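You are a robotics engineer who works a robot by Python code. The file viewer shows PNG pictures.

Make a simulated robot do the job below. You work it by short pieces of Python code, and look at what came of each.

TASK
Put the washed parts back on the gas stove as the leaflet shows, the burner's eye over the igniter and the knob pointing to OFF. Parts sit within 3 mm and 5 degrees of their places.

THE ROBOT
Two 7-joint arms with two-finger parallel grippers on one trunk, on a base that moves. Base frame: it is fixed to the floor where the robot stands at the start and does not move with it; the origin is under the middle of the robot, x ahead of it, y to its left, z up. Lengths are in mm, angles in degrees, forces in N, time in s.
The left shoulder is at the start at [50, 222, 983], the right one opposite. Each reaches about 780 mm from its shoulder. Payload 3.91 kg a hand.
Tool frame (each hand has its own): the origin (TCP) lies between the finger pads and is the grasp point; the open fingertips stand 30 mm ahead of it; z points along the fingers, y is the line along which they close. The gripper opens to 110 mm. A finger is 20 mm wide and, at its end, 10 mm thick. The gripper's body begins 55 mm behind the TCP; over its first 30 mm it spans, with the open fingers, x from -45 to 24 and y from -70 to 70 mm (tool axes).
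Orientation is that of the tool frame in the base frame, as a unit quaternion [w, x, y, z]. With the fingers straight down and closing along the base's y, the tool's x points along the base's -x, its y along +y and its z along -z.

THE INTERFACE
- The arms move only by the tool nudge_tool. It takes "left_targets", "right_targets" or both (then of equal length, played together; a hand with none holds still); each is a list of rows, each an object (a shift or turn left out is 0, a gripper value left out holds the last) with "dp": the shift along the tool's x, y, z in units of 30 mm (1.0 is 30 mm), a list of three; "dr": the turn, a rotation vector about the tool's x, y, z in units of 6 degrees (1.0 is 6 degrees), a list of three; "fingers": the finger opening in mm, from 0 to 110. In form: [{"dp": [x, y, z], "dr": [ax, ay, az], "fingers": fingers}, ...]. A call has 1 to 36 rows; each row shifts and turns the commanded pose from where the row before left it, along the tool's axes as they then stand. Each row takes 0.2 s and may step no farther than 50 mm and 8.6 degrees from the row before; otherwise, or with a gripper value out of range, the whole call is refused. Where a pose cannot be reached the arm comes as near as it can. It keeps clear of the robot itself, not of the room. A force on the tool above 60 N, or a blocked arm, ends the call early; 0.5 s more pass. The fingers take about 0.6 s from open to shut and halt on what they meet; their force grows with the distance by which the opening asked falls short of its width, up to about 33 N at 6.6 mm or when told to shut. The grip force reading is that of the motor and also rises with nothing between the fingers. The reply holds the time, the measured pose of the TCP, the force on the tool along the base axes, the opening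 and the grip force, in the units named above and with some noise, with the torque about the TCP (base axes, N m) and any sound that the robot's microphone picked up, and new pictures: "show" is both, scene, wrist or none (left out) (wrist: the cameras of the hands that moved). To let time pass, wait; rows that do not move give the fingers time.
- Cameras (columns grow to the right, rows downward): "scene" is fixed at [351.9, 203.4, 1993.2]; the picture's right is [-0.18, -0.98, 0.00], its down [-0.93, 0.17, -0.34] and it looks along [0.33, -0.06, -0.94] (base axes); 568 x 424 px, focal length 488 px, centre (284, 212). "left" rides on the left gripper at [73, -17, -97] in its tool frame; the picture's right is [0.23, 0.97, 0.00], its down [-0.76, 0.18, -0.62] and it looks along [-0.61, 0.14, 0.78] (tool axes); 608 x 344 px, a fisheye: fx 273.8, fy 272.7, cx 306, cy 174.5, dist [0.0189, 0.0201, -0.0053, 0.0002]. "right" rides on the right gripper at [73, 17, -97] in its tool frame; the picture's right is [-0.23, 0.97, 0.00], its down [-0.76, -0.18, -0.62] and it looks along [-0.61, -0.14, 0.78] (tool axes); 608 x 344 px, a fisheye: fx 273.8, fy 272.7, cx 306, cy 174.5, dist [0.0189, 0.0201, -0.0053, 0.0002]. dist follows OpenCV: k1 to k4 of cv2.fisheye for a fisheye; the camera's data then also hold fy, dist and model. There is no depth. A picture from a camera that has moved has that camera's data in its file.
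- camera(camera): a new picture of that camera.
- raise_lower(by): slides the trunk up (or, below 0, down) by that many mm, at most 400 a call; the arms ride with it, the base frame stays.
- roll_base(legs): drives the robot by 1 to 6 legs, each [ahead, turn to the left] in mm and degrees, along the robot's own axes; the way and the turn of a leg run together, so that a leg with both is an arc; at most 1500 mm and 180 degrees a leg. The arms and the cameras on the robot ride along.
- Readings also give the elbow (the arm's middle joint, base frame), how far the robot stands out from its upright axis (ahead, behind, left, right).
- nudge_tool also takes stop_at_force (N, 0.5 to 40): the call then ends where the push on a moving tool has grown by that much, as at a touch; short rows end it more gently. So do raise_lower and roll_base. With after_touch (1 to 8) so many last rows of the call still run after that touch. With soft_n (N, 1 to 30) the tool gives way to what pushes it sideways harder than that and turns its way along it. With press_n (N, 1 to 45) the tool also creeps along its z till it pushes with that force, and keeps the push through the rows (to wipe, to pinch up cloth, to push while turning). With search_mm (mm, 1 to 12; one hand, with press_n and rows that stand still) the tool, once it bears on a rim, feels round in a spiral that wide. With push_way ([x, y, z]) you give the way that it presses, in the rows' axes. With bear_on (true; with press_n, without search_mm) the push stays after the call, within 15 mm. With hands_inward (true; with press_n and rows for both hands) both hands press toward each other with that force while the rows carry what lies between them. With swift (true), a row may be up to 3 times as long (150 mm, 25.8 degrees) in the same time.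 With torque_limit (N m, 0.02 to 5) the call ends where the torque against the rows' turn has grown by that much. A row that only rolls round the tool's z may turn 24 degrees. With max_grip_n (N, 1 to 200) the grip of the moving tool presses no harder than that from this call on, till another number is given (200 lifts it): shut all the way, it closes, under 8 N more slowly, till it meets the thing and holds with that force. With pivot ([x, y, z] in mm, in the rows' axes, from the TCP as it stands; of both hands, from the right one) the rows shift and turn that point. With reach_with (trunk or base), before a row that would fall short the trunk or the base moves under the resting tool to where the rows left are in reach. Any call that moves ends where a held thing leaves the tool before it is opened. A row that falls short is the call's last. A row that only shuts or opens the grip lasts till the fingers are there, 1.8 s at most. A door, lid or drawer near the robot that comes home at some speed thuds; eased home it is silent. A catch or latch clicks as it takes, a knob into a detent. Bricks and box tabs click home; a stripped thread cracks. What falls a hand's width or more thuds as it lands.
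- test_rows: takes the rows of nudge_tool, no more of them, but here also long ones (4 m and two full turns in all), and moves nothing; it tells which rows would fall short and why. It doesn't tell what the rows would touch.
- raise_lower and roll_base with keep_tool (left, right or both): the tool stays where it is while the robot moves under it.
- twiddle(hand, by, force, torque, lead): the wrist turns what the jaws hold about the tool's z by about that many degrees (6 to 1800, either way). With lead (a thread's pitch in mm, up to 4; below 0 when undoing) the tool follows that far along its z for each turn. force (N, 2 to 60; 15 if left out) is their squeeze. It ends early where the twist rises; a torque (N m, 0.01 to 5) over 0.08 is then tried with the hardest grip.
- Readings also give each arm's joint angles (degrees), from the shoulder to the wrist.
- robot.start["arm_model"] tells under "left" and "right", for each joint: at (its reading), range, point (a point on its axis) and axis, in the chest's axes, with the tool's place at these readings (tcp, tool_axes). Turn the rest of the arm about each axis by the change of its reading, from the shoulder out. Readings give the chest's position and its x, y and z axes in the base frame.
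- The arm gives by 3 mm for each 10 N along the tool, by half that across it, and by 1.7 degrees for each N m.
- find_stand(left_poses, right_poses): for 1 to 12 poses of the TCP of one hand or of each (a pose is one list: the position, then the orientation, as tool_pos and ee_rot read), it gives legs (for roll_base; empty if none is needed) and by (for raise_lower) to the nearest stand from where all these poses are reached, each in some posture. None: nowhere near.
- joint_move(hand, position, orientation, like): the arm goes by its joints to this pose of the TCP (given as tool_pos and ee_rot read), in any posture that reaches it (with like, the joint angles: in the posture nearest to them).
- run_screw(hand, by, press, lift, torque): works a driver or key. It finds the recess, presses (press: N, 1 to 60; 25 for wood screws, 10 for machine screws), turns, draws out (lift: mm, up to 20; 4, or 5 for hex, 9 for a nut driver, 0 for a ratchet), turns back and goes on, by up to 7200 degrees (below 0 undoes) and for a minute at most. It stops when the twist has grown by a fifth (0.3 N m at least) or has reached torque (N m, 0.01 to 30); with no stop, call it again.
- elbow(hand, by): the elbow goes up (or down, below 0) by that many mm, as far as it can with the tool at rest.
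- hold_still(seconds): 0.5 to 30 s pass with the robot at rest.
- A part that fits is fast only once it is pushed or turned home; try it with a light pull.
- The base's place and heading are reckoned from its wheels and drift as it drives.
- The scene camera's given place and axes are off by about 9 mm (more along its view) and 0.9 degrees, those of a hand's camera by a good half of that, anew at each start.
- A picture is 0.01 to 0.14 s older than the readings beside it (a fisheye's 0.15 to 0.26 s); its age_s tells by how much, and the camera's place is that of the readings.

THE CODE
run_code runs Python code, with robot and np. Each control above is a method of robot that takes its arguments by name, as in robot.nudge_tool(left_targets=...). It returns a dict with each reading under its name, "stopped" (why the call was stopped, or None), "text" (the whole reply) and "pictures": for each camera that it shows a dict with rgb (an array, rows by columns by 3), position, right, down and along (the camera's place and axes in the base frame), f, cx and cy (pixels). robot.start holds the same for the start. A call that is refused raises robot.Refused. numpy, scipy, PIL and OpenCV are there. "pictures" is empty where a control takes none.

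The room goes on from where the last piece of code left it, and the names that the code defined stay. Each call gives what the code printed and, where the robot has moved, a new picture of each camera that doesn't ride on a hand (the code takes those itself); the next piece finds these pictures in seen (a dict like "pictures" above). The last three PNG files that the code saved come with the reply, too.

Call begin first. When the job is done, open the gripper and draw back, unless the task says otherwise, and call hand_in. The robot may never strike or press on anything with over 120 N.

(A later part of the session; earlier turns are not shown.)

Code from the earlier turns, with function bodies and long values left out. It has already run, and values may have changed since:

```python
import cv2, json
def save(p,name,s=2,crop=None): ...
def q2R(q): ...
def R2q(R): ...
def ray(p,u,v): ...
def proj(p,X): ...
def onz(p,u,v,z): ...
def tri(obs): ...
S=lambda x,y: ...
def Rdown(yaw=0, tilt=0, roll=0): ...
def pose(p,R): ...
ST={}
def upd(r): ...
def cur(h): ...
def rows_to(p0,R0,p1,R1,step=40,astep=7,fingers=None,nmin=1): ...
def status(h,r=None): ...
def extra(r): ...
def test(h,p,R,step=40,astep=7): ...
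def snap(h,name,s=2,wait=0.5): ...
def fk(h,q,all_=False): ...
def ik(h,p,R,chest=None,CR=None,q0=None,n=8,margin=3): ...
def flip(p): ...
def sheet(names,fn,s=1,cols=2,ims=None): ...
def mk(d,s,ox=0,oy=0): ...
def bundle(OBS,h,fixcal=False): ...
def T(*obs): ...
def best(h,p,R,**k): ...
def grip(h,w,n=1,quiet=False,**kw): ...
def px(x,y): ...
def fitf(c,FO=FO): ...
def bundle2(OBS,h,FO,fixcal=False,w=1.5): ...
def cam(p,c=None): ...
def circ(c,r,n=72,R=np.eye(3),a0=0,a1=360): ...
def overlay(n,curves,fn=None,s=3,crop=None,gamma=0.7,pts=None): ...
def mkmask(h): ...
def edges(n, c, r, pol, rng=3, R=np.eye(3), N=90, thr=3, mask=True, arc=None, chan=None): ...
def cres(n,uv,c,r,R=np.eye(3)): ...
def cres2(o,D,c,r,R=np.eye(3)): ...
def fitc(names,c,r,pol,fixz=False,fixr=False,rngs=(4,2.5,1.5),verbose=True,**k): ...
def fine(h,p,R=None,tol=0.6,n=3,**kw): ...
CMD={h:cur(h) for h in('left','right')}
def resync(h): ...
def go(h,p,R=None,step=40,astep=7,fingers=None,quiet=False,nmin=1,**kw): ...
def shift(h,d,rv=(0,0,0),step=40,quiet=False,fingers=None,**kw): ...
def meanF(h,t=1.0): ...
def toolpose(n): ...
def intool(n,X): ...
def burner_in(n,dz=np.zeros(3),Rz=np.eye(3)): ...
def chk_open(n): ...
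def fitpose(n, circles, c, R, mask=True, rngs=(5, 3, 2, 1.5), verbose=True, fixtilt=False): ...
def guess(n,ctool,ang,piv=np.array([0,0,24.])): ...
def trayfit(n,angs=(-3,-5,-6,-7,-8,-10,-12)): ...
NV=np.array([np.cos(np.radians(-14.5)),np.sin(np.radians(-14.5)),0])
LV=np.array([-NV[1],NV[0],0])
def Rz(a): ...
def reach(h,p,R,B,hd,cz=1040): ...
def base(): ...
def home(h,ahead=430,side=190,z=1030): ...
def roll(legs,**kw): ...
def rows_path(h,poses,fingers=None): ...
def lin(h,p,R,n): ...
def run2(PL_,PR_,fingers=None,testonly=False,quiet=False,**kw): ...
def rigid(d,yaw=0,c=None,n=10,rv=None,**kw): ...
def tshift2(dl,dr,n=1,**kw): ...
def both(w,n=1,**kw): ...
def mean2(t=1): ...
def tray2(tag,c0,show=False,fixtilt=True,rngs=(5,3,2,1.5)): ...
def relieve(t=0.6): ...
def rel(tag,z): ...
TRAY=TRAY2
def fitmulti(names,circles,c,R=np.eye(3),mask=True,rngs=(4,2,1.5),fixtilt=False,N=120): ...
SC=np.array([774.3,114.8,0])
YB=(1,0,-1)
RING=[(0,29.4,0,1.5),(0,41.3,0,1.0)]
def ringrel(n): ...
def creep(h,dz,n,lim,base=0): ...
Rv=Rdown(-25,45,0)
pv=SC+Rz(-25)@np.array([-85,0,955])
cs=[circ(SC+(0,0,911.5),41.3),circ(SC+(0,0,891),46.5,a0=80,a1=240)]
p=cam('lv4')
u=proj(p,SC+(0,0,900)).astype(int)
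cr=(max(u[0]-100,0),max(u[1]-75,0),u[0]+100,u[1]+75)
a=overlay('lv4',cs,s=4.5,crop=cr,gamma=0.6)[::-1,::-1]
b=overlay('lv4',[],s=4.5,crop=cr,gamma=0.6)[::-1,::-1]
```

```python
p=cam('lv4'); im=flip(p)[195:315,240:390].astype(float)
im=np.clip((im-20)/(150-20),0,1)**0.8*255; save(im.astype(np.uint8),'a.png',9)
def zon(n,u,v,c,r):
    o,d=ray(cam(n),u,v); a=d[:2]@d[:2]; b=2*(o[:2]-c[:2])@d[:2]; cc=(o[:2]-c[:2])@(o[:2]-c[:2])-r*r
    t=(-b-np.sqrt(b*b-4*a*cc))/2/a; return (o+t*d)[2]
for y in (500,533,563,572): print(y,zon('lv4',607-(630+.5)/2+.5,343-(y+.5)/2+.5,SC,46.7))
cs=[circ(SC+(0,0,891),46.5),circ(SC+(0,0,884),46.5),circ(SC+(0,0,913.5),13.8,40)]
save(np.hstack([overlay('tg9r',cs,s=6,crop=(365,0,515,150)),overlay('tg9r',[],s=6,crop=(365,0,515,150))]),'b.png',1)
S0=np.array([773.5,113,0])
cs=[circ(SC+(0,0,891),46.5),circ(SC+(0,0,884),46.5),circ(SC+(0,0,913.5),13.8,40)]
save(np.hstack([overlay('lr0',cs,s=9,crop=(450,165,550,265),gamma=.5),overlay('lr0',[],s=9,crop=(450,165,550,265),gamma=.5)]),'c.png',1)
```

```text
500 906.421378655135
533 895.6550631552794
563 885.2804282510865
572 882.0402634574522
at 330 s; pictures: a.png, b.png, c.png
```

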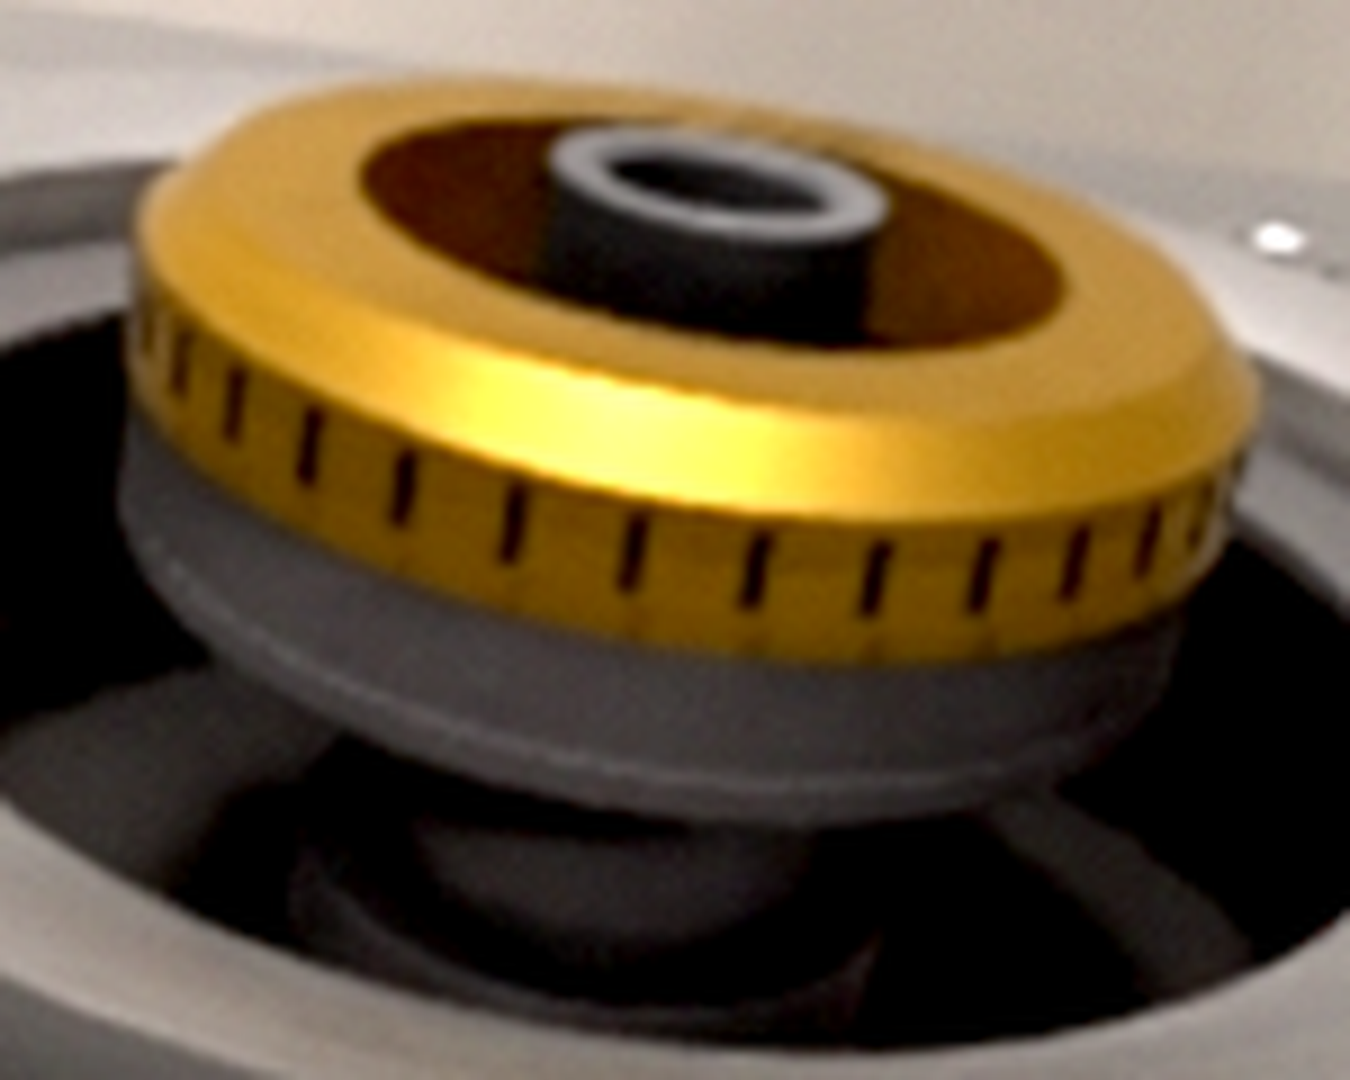

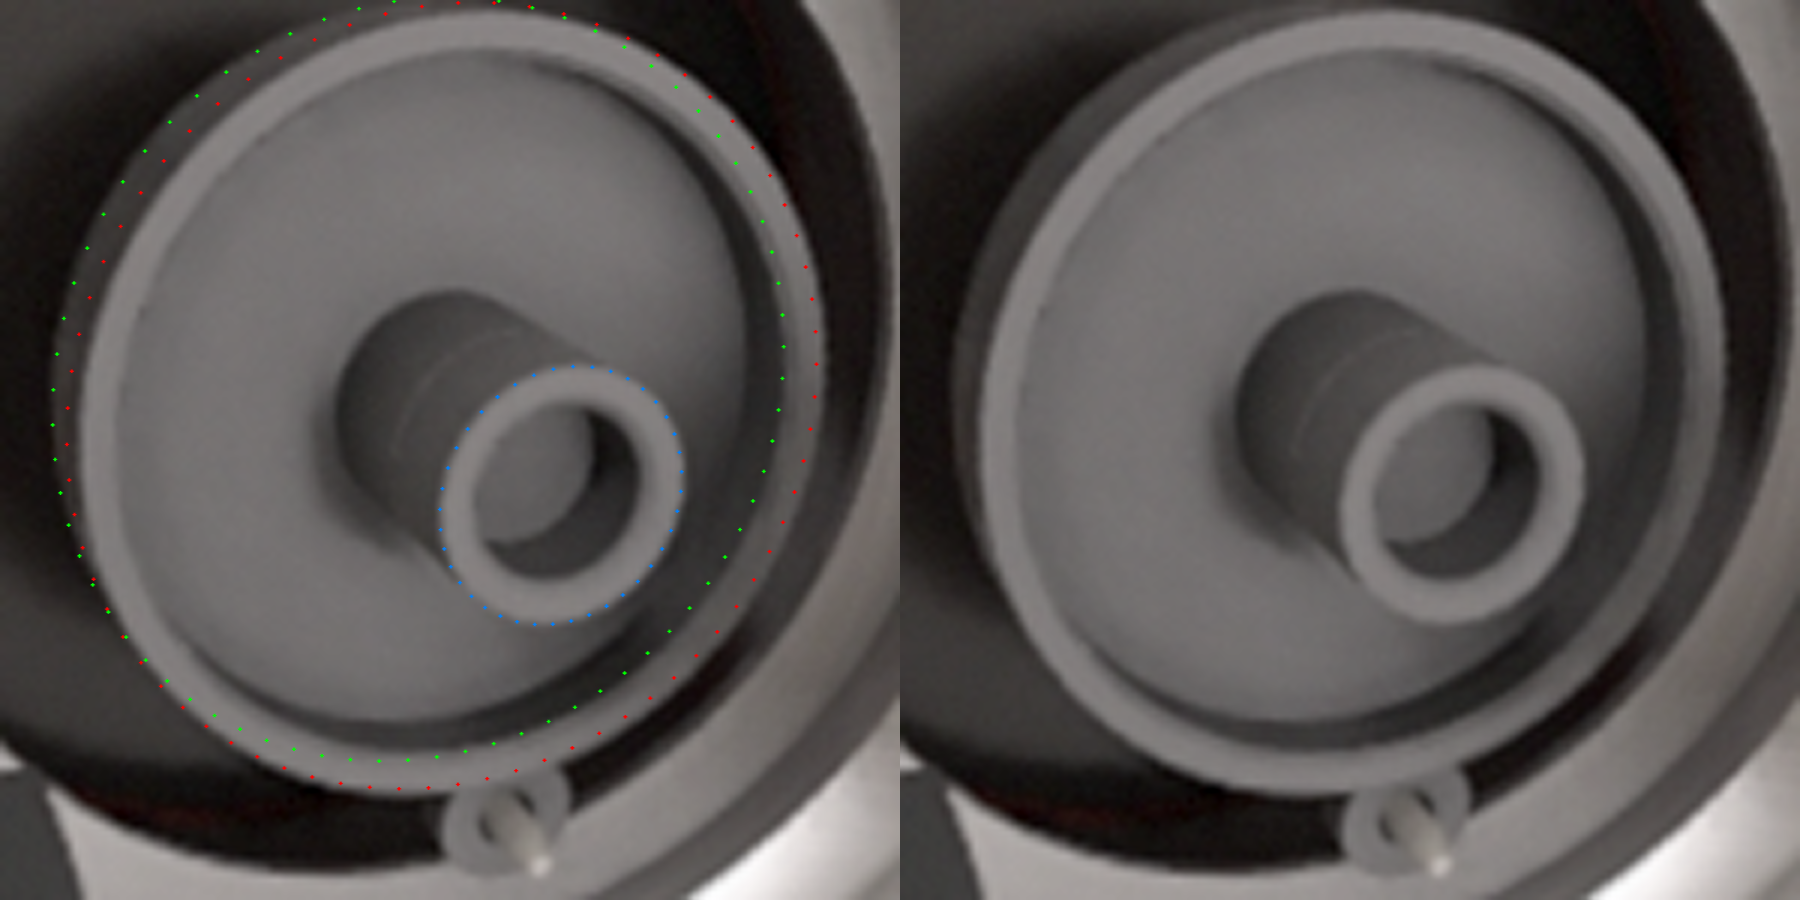

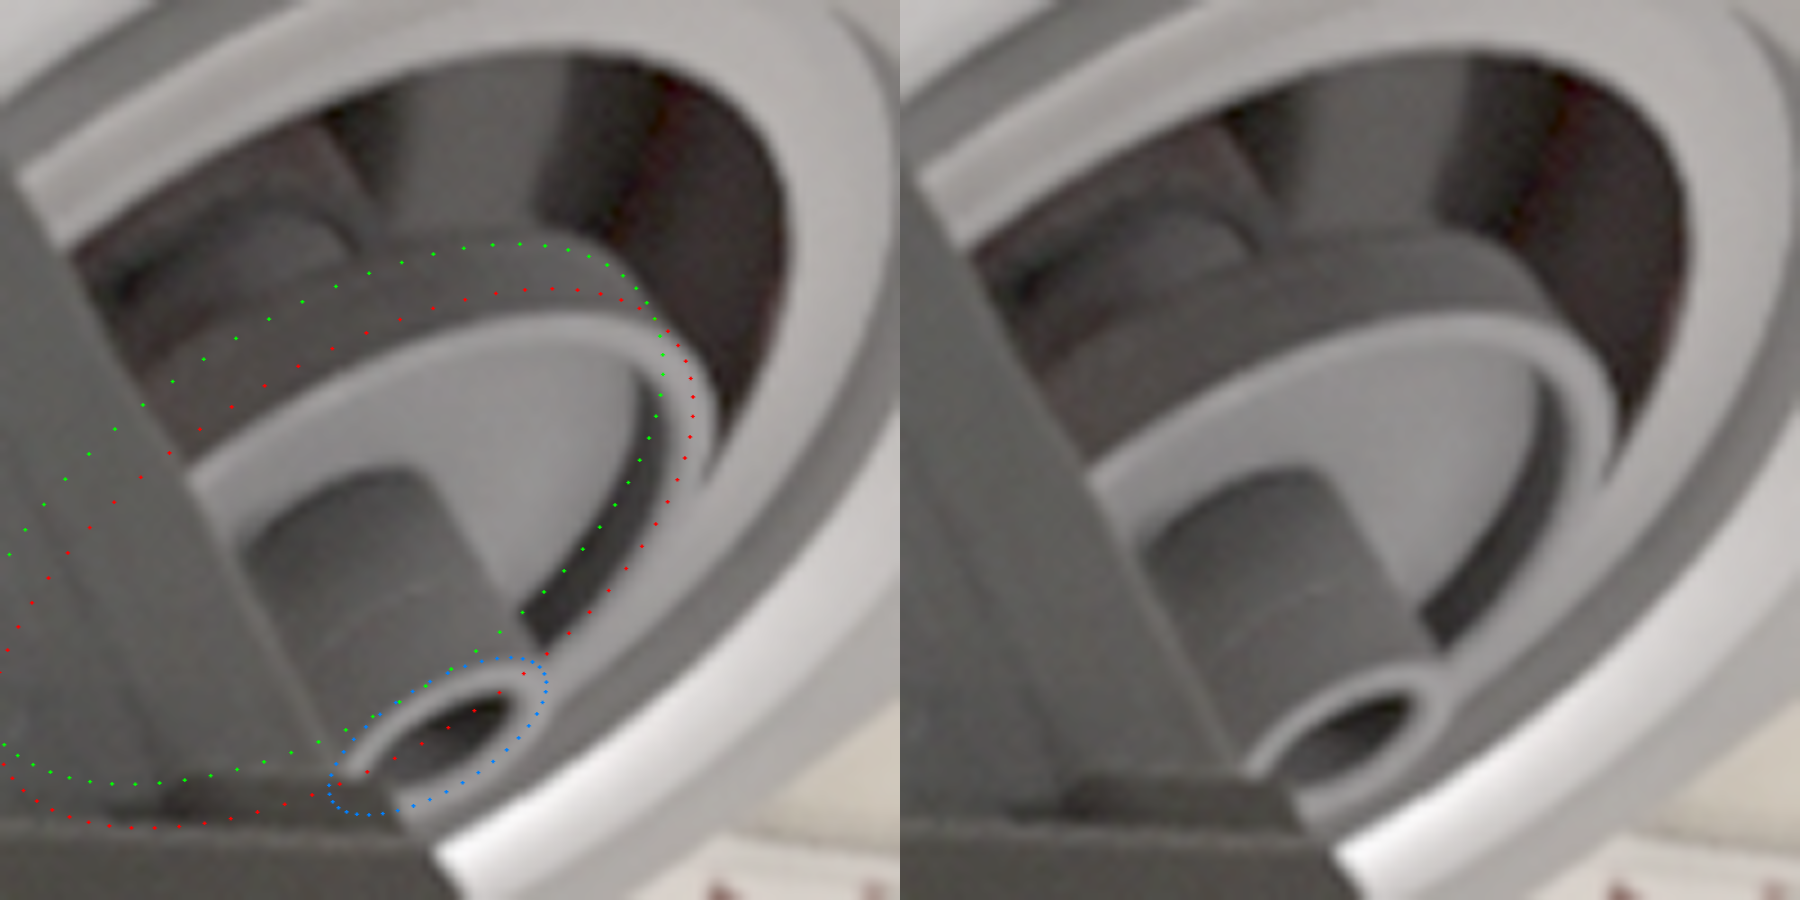

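```python
go('left',CMD['left'][0]+(0,0,60),step=20,quiet=True); go('left',(720,220,1030),Rdown(-14,0,-10))
print(ST['left_elbow'],ST['right_elbow'])
roll([[0,-42]])
B,hd=base()
for roll_ in(0,-45,-90):
    print(best('left',(935,3,835),Rdown(-14.5,0,roll_),n=1))
```

```text
left t 333.6 pos [ 722.3  219.6 1031.3] z [-0.  0. -1.] x [-1.    0.07  0.  ] F [1.1, 0.0, 0.1] T [0.04, 0.06, 0.0] open 110.2 grip 0.2 q [116.5, 50.9, -93.3, 89.2, -72.8, 107.4, -129.8] 
[547.4, 430.7, 1128.6] [295.0, -450.4, 1096.8]
base [219.5  60.3] -55.8 n,l 197.4 113.3 chest z 1039.7 None
[(0.0, [88.0, 71.0, -91.0, 61.0, -89.0, 88.0, -148.0])]
[(0.0, [88.0, 71.0, -91.0, 61.0, -89.0, 88.0, -103.0])]
[(0.0, [88.0, 71.0, -91.0, 61.0, -89.0, 88.0, -58.0])]
at 336 s; pictures: scene
```

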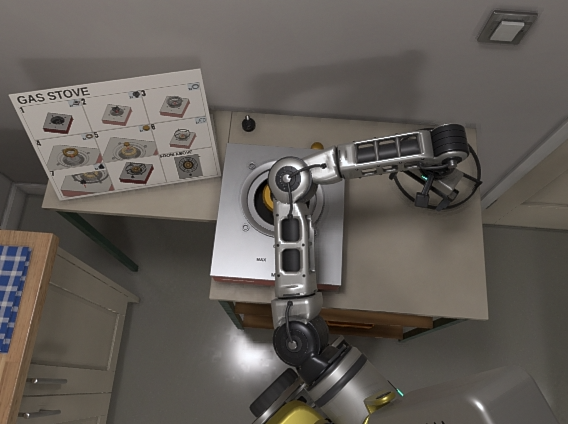

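```python
for n,u,v in [('lr1',60/2,245/2),('rg0',1100/2,218/2),('rg0',680/2,347/2),('lv0',250/1.5,287/1.5),('lv0',500/1.5,385/1.5)]:
    X=onz(cam(n),u,v,801); print(n,X,X@NV)
print('stove back',onz(cam('lv0'),515/1.5,347/1.5,885)@NV,onz(cam('lv0'),163/1.5,181/1.5,885)@NV)
def nl(n,l,z): return n*NV+l*LV+np.array([0,0,z])
go('left',nl(880,235,975),Rdown(-14.5,0,-80)); snap('left','lk0',s=2); print(ST['left_elbow'])
go('left',nl(850,235,975),Rdown(-14.5,0,-170)); snap('left','lk1',s=2)
```

```text
lr1 [1006.11 -104.59  801.  ] 1000.2548367518002
rg0 [1017.37 -101.77  801.  ] 1010.44380063273
rg0 [ 934.55 -414.85  801.  ] 1008.6561587760588
lv0 [1042.24  -28.01  801.  ] 1016.0571338701391
lv0 [1114.12  288.93  801.  ] 1006.2897764126144
stove back 859.2988639513267 859.5570856304503
left t 339.6 pos [910.5   7.2 976.3] z [-0.01 -0.   -1.  ] x [-0.41 -0.91  0.01] F [0.4, 0.4, -1.3] T [0.0, -0.01, 0.02] open 110.2 grip 0.1 q [115.0, 70.5, -100.0, 64.9, -88.1, 106.0, -64.6] 
[715.6, 202.6, 1086.6]
left t 343.1 pos [882.   14.2 975.6] z [ 0. -0. -1.] x [ 0.91 -0.41  0.  ] F [-0.2, -0.7, 0.0] T [-0.02, -0.01, -0.01] open 110.2 grip 0.1 q [117.0, 75.8, -99.8, 76.3, -87.8, 107.3, 31.6]
at 344 s; pictures: scene, lk0.png, lk1.png
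```

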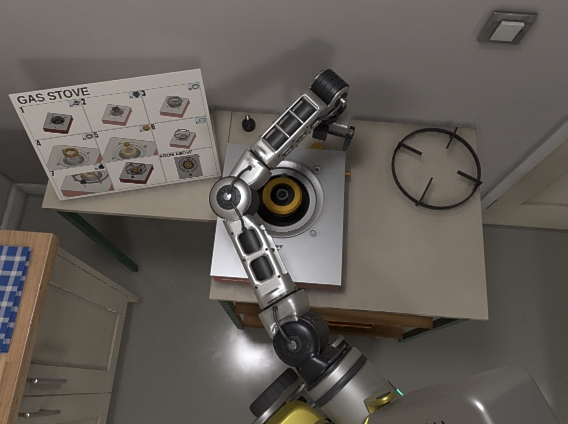

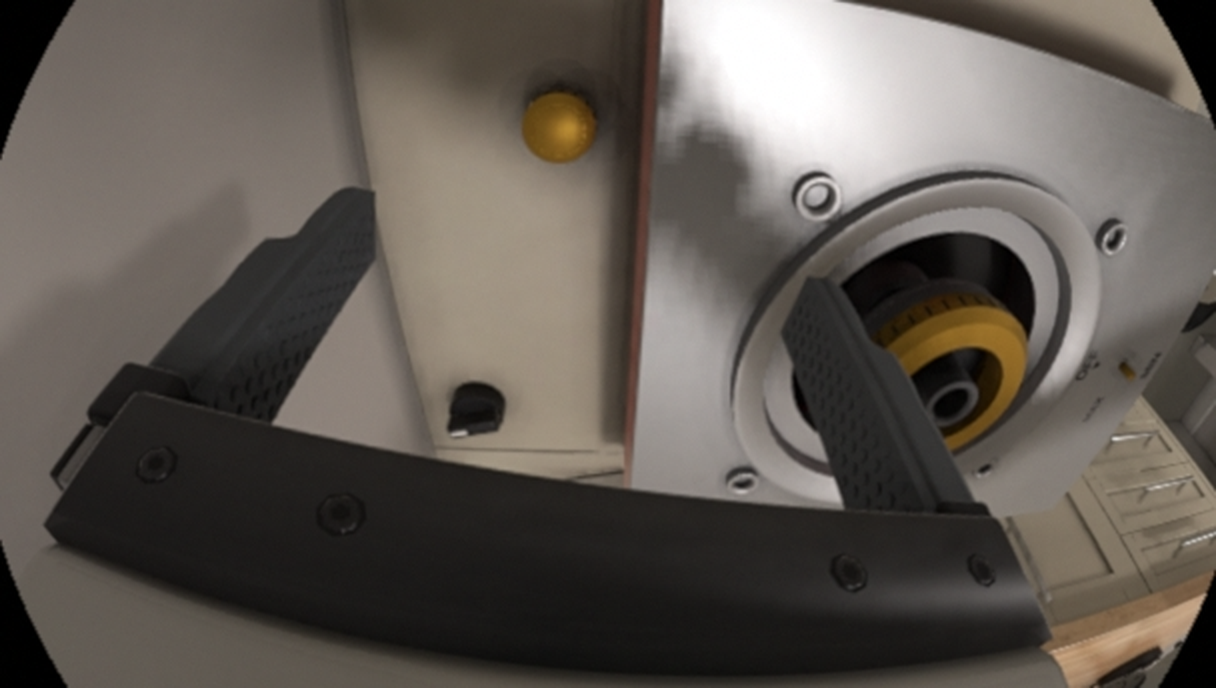

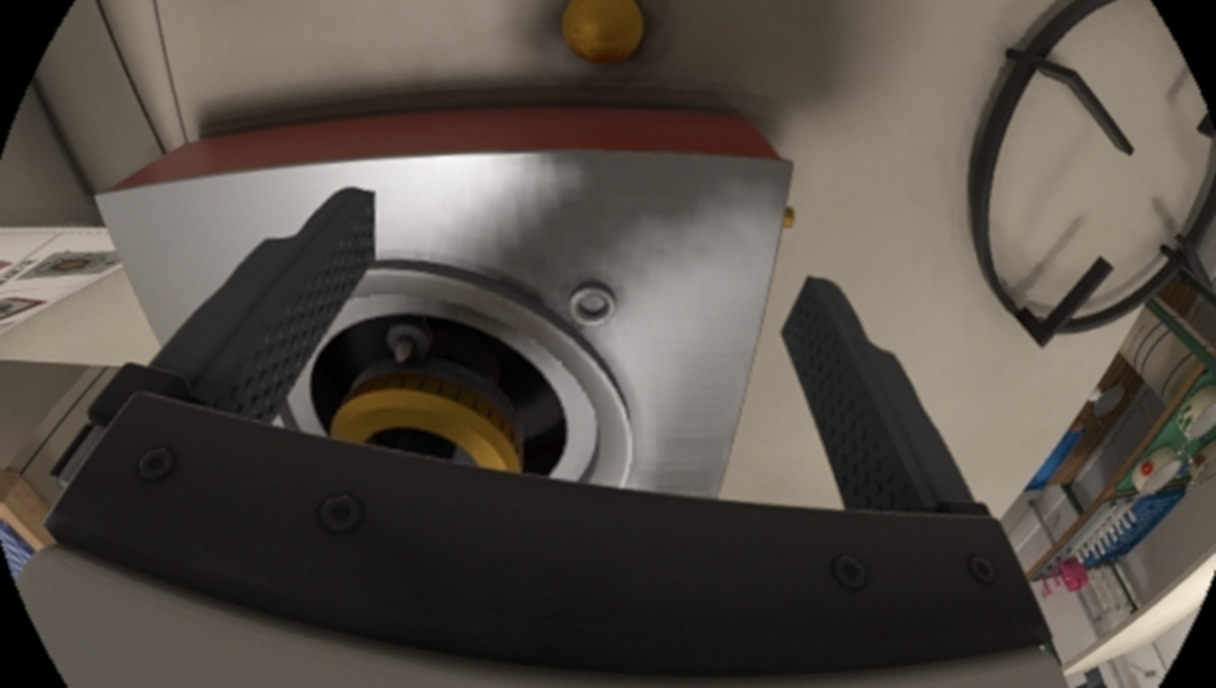

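```python
k0,_=T(('lk0',559,127,2,0,0),('lk1',603,28,2,0,0)); print(k0,k0@NV,k0@LV)
k=fitc(['lk0','lk1'],k0,20,-1,chan=YB,rngs=(4,2,1.5))
go('left',nl(880,200,990),Rdown(-14.5,0,-90),quiet=True)
pv=nl(905,135,925);Rv=Rdown(75.5,22,0); test('left',pv,Rv)
```

```text
[927.77   2.77 822.07] 897.5241282791382 234.98139558955506
circle [928.7    3.04 820.56] r 16.88 n [90, 59] med 0.2
every row is in reach
at 346 s; pictures: scene
```

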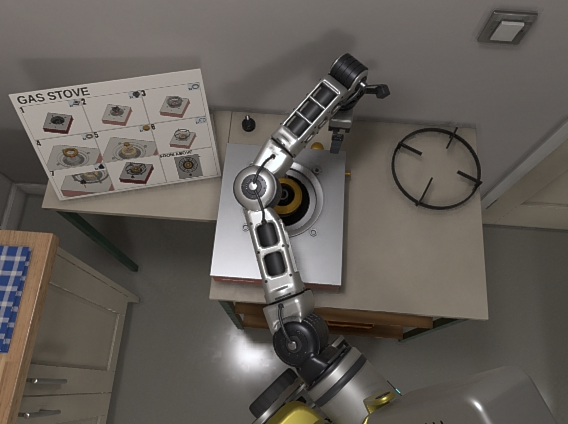

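```python
go('left',pv+(0,0,40),Rv,quiet=True); go('left',pv,Rv,step=10,stop_at_force=4); snap('left','lk2',s=0)
K=k[0]*(1,1,0)
cs=[circ(K+(0,0,821),17,40),circ(K+(0,0,811),17,40),circ(K+(0,0,801),9,30)]
p=cam('lk2'); u=proj(p,K+(0,0,812)).astype(int); cr=(max(u[0]-45,0),max(u[1]-45,0),u[0]+45,u[1]+45)
a=overlay('lk2',cs,s=10,crop=cr,gamma=0.6)[::-1,::-1];b=overlay('lk2',[],s=10,crop=cr,gamma=0.6)[::-1,::-1]; save(np.hstack([a,b]),'a.png',1); save(flip(p),'b.png',2)
```

```text
left t 349.7 pos [909.3 -95.3 924.5] z [ 0.09  0.36 -0.93] x [-0.23 -0.9  -0.38] F [0.8, 0.3, -0.8] T [0.02, -0.01, -0.02] open 110.2 grip 0.1 q [103.7, 43.4, -108.4, 44.9, -93.8, 105.2, -51.0]
at 350 s; pictures: scene, a.png, b.png
```

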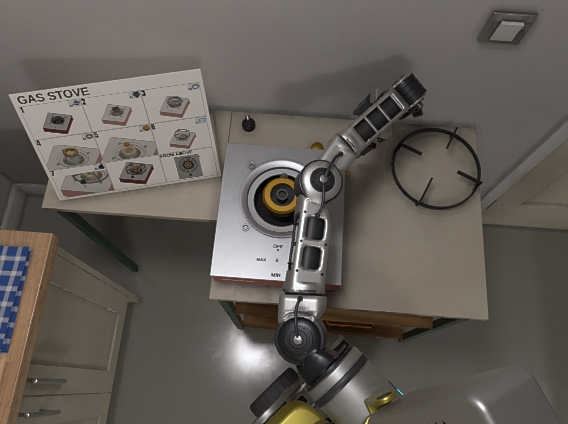

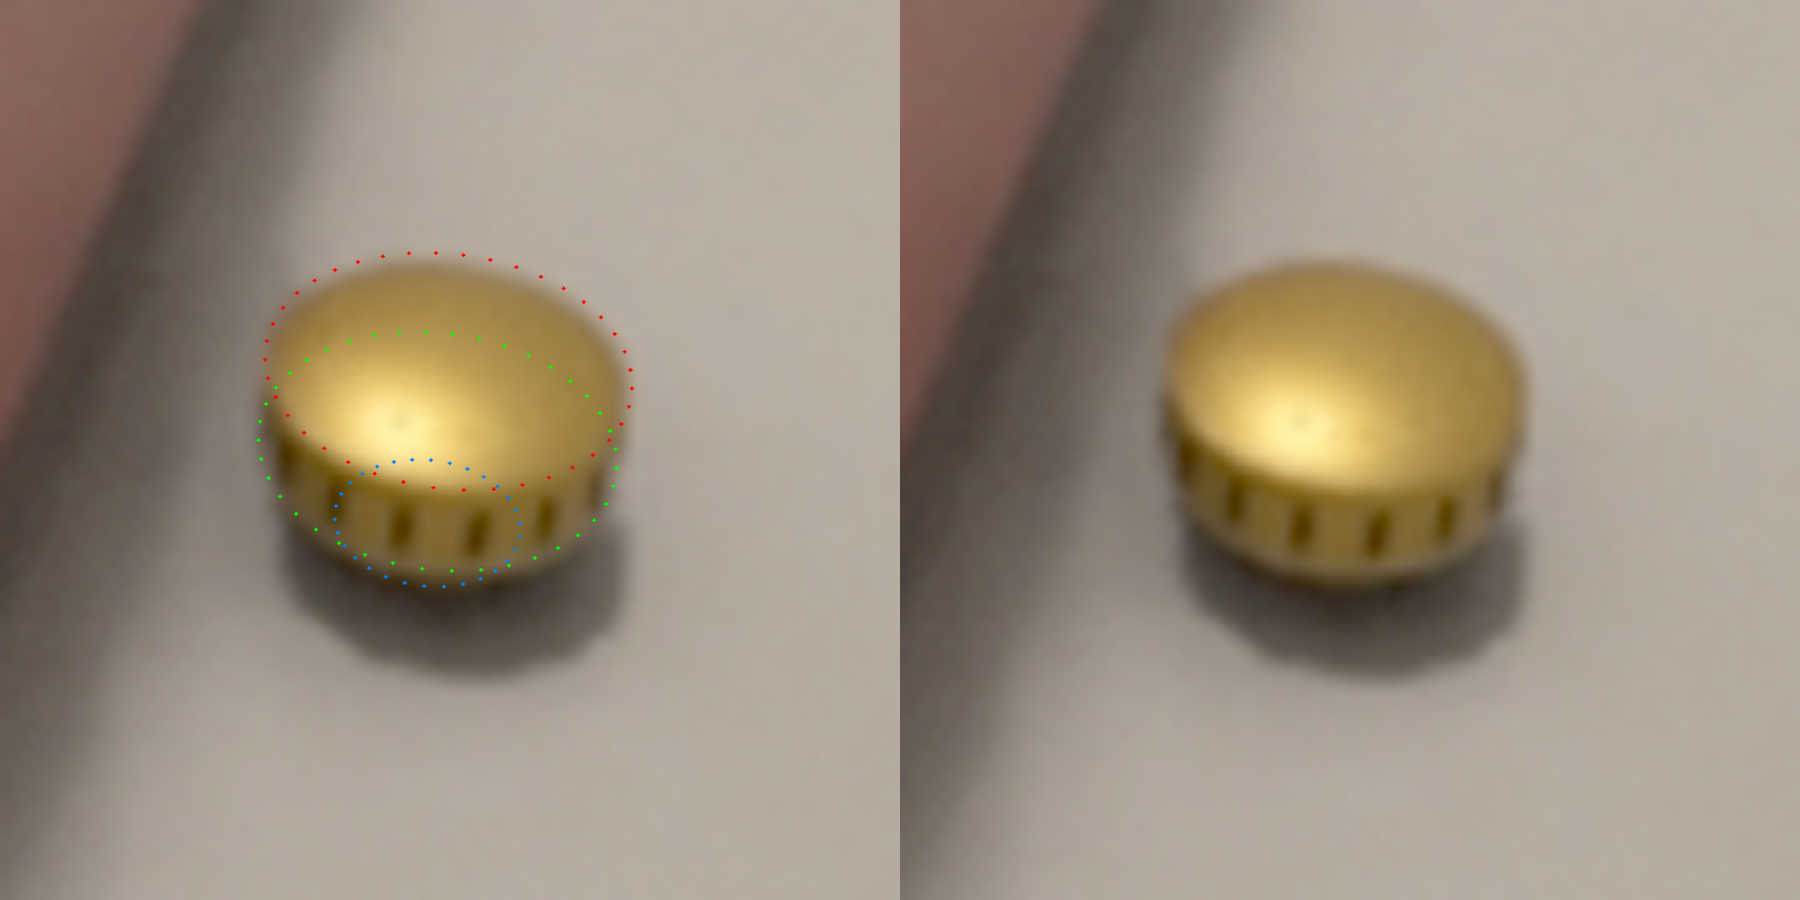

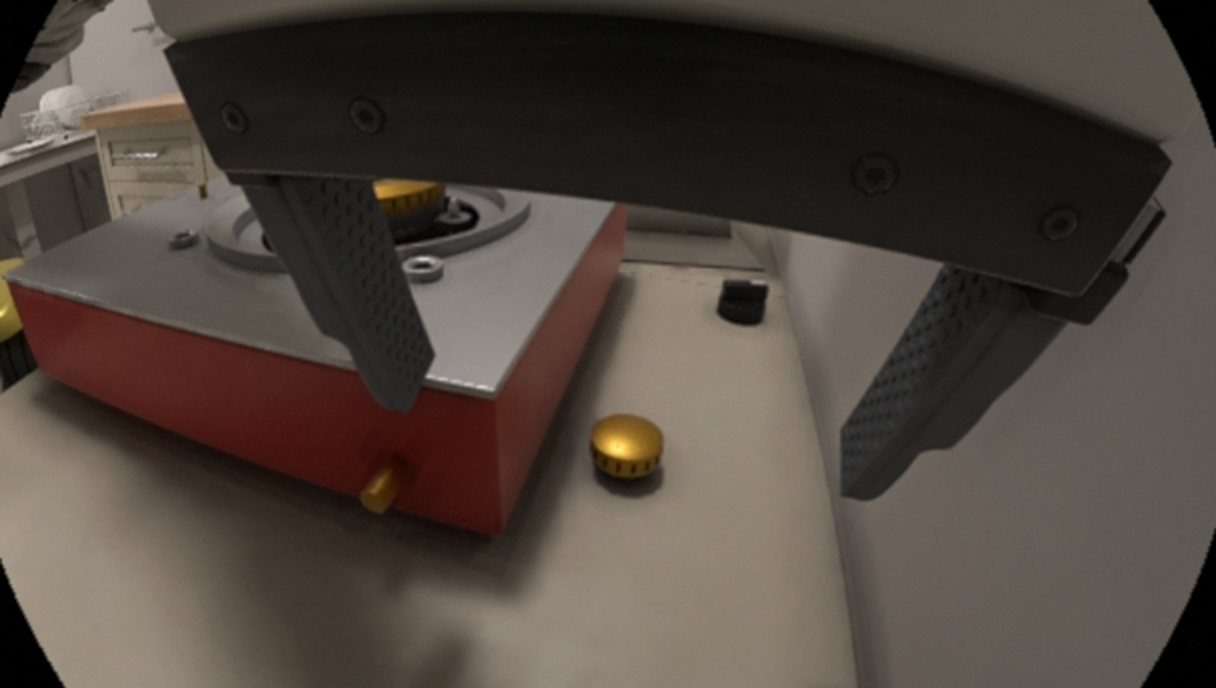

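```python
k=fitc(['lk0','lk1'],*k,-1,chan=YB,rngs=(2,1.5)); K=k[0]*(1,1,0)
go('left',CMD['left'][0]+(0,0,50),quiet=True,step=20)
Rk=Rdown(-14.5,0,-28)
go('left',K+(0,0,965),Rk,fingers=48)
go('left',K+(0,0,875),Rk,step=10,stop_at_force=3); snap('left','lk3',s=2)
c,r=fitc(['lk3'],*k,-1,chan=YB,rngs=(3,2,1.5),fixz=True,mask=None); print(intool('lk3',c))
overlay('lk3',[circ(c,r,40)],'a.png',s=6,crop=(220,30,380,190));
```

```text
circle [928.7    3.05 820.56] r 16.88 n [90, 59] med 0.19
left t 353.7 pos [927.9   2.2 966.8] z [ 0. -0. -1.] x [-0.97 -0.23  0.  ] F [-0.2, 0.4, -0.2] T [-0.02, 0.02, 0.0] open 48.0 grip 0.1 q [112.6, 68.1, -100.6, 59.2, -88.0, 103.2, -120.5] 
left t 357.7 pos [927.    1.4 872.8] z [ 0.  0. -1.] x [-0.97 -0.23 -0.  ] F [0.2, 0.4, -0.2] T [-0.04, -0.01, -0.02] open 48.0 grip 0.0 q [104.3, 71.2, -106.6, 64.0, -84.5, 89.4, -118.8] 
circle [928.45   2.04 820.56] r 16.88 n [90] med 0.12
[-0.34 -0.02 52.73]
at 358 s; pictures: scene, lk3.png, a.png
```

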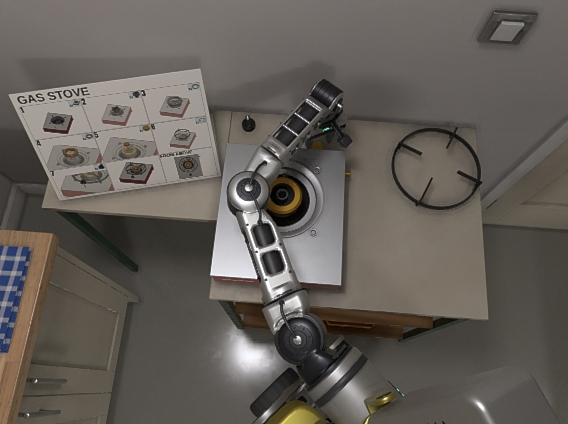

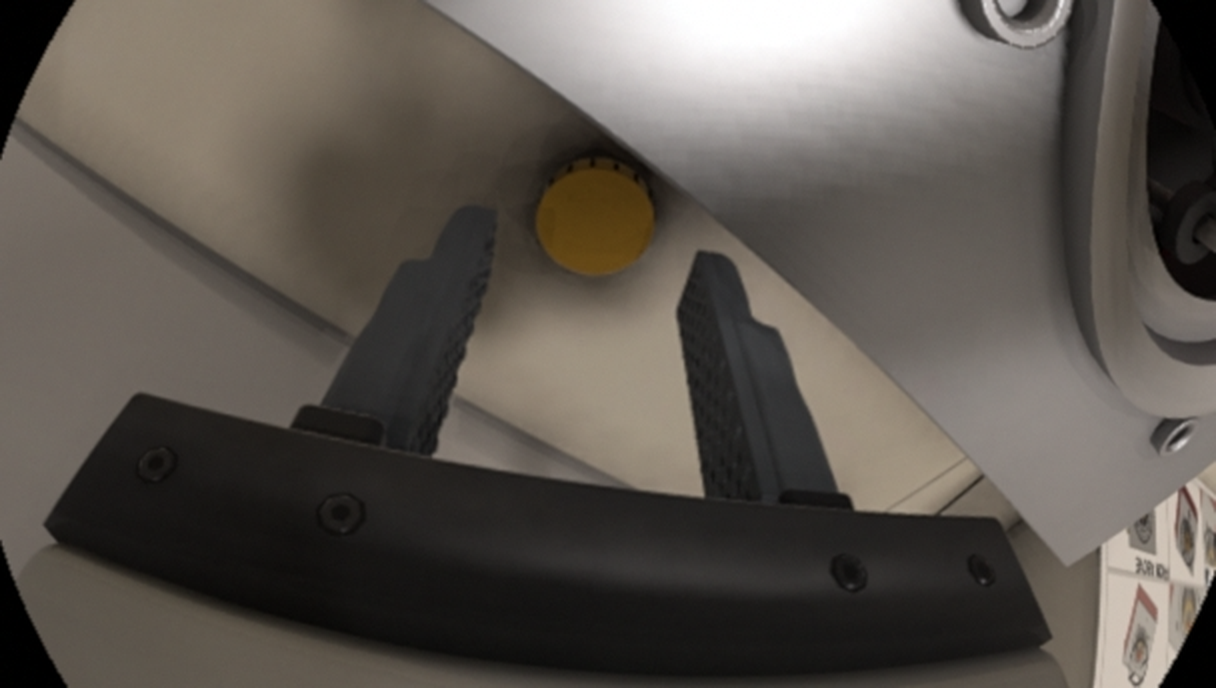

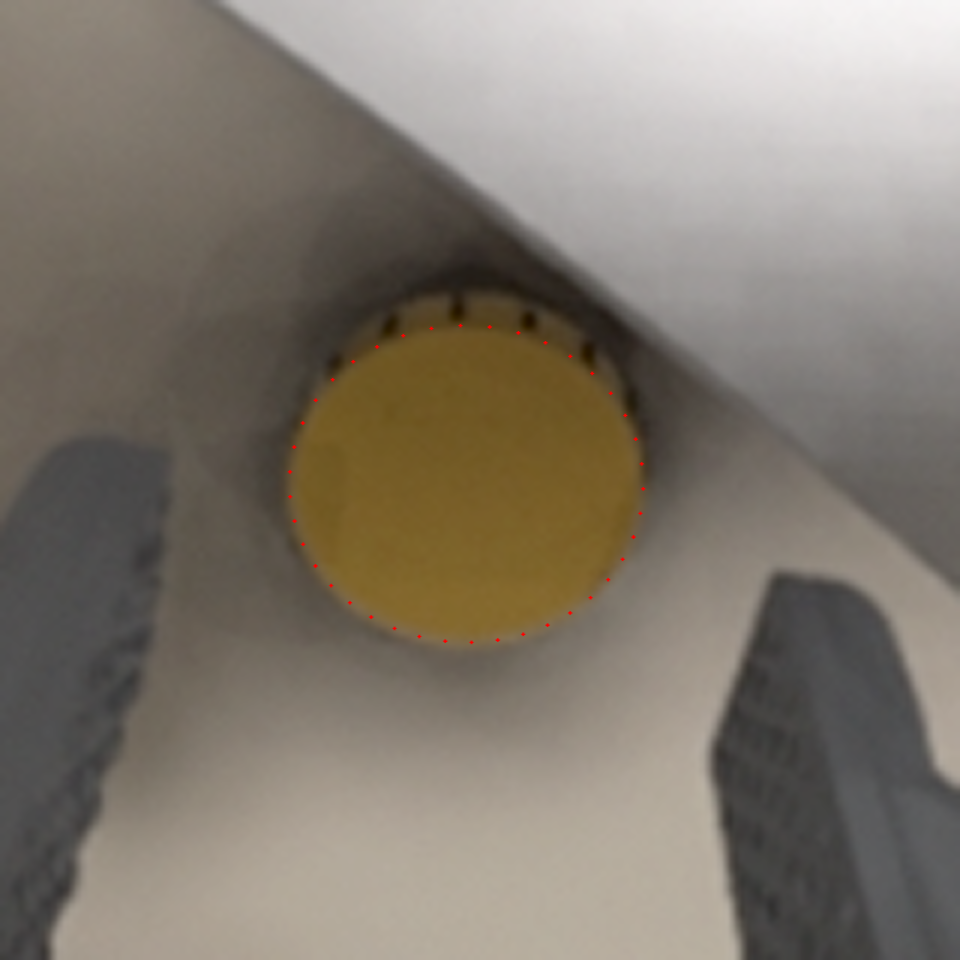

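```python
grip('left',44,quiet=True)
r=shift('left',CMD['left'][1]@np.array([-0.3,0,32.3]),step=4,stop_at_force=3); print(meanF('left',0.6))
if not r['stopped']:
    grip('left',37,quiet=True); grip('left',0,2,max_grip_n=20)
    shift('left',(0,0,110),step=10); print(meanF('left')); snap('left','lk4',s=2)
    t,Rt=toolpose('lk4')
    c,r_=fitc(['lk4'],t+Rt@np.array([0,0,20.3]),16.9,-1,chan=YB,rngs=(3,2,1.5),fixr=True,mask=None); print(intool('lk4',c))
    overlay('lk4',[circ(c,r_,40)],'a.png',s=6,crop=(220,50,380,210));
```

```text
left t 360.8 pos [928.2   1.4 841.7] z [ 0.  0. -1.] x [-0.97 -0.23 -0.  ] F [-0.7, -0.2, 0.3] T [-0.01, 0.01, 0.02] open 43.8 grip 0.0 q [100.1, 71.2, -107.1, 63.8, -83.6, 84.8, -119.0] 
[ 0.16 -0.01  0.04]
left t 362.9 pos [928.3   1.3 841.7] z [ 0.  0. -1.] x [-0.97 -0.23 -0.  ] F [0.2, 0.6, 0.2] T [0.01, -0.07, -0.01] open 32.6 grip 18.5 q [100.1, 71.1, -107.0, 63.8, -83.6, 84.8, -119.0] 
left t 365.5 pos [927.8   2.1 951.2] z [ 0.  0. -1.] x [-0.97 -0.23 -0.  ] F [0.3, 1.2, -0.9] T [0.02, -0.01, -0.02] open 32.6 grip 19.1 q [111.4, 68.9, -101.4, 60.6, -87.5, 101.3, -119.8] 
[ 0.04  0.11 -0.48]
circle [927.94   1.78 927.56] r 16.9 n [84] med 0.41
[-0.03 -0.69 23.03]
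at 367 s; pictures: scene, lk4.png, a.png
```

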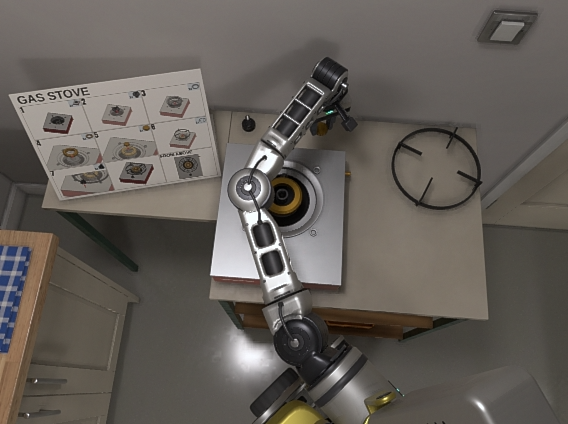

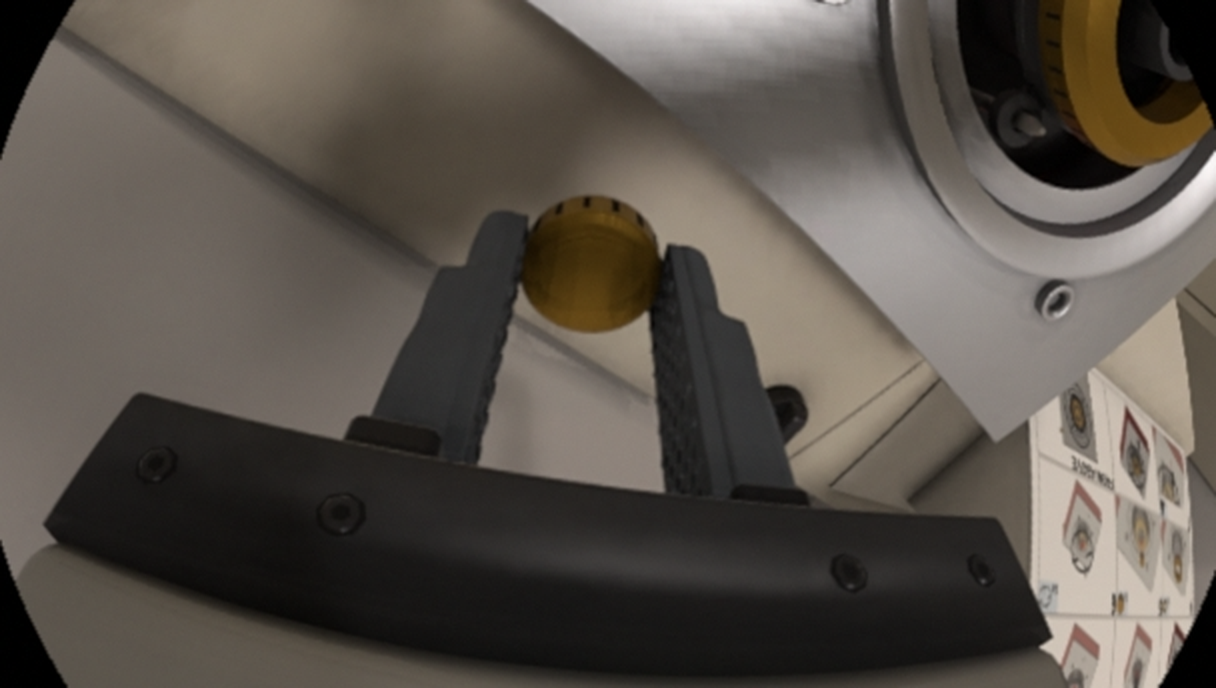

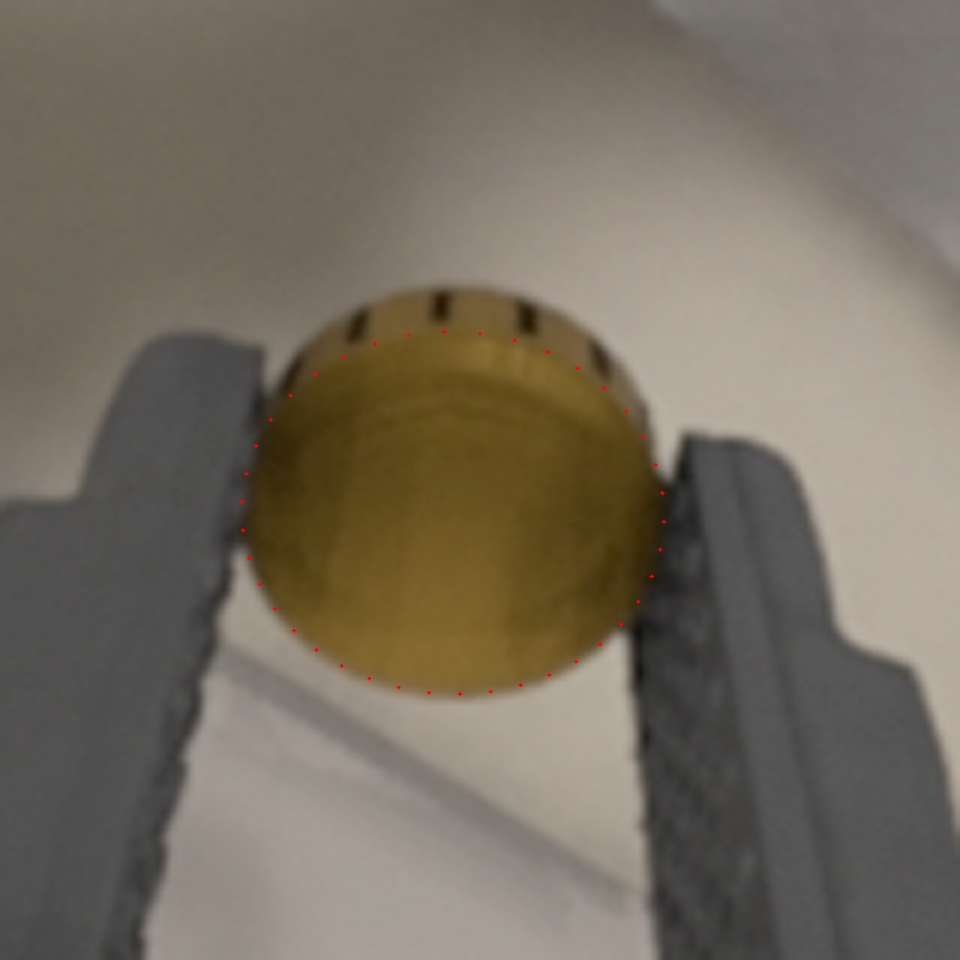

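```python
go('left',CMD['left'][0]*(1,1,0)+(0,0,985),quiet=True,step=20)
go('left',SC+(0,0,985),Rk,step=25); snap('left','lk5',s=0)
def caprel(n):
    t,Rt=toolpose(n)
    c,r_=fitc([n],t+Rt@np.array([1,-.8,21.2]),17.1,0,chan=YB,rngs=(2,1.5),fixz=True,mask=None,thr=1.5)
    m=np.ones((344,608),np.uint8); m[100:,205:268]=0; m[118:,322:400]=0; m[215:]=0
    cv2.circle(m,tuple(proj(cam(n),c).astype(int)),42,0,-1)
    g,_=fitmulti([n],[(0,29.4,0,1.5),(0,41.3,0,1.0),(-35,69,1,6),(-23.5,84.5,1,4)],SC+(0,0,911.5),mask=m,fixtilt=True,rngs=(6,3,2,1.5))
    print('cap in tool',intool(n,c),'ring in tool',intool(n,g),'diff',g-c)
    overlay(n,[circ(c,r_,40),circ(g,29.4),circ(g,41.3),circ(g+(0,0,2),13.8,40),circ(g+(0,0,2),9.8,40),circ(g-(0,0,35),69)],n+'.png',s=4,crop=(150,0,450,230))
    return (g-c)*(1,1,0)
d=caprel('lk5')
shift('left',d+(0,0,-24),step=6,stop_at_force=3); snap('left','lk6',s=0); d=caprel('lk6')
```

```text
left t 370.2 pos [773.6 113.  984.3] z [ 0.  0. -1.] x [-0.97 -0.23 -0.  ] F [0.4, -0.1, -0.2] T [0.01, 0.01, 0.02] open 32.6 grip 19.3 q [103.1, 102.0, -76.8, 110.7, -82.9, 115.3, -101.0] 
circle [774.25 111.73 963.52] r 16.75 n [84] med 0.3
['lk5'] c [771.84 116.12 915.74] axis [0.0, 0.0, 1.0] tilt 0.0 n [36, 33, 6, 14] med 0.61
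cap in tool [ 1.05 -0.85 21.2 ] ring in tool [ 2.34  4.02 68.97] diff [ -2.4    4.39 -47.78]
left t 373.2 pos [771.6 118.1 961.1] z [ 0.  0. -1.] x [-0.97 -0.23 -0.  ] F [0.1, 0.4, -0.2] T [-0.03, 0.02, 0.0] open 32.6 grip 19.3 q [94.5, 105.8, -74.9, 113.4, -83.1, 108.3, -102.4] 
circle [771.71 117.43 940.21] r 17.18 n [76] med 0.4
['lk6'] c [772.45 117.04 916.35] axis [0.0, 0.0, 1.0] tilt 0.0 n [20, 21, 5, 14] med 0.5
cap in tool [ 0.53 -1.15 21.2 ] ring in tool [-0.11 -1.7  45.05] diff [  0.73  -0.39 -23.85]
at 374 s; pictures: scene, lk5.png, lk6.png
```

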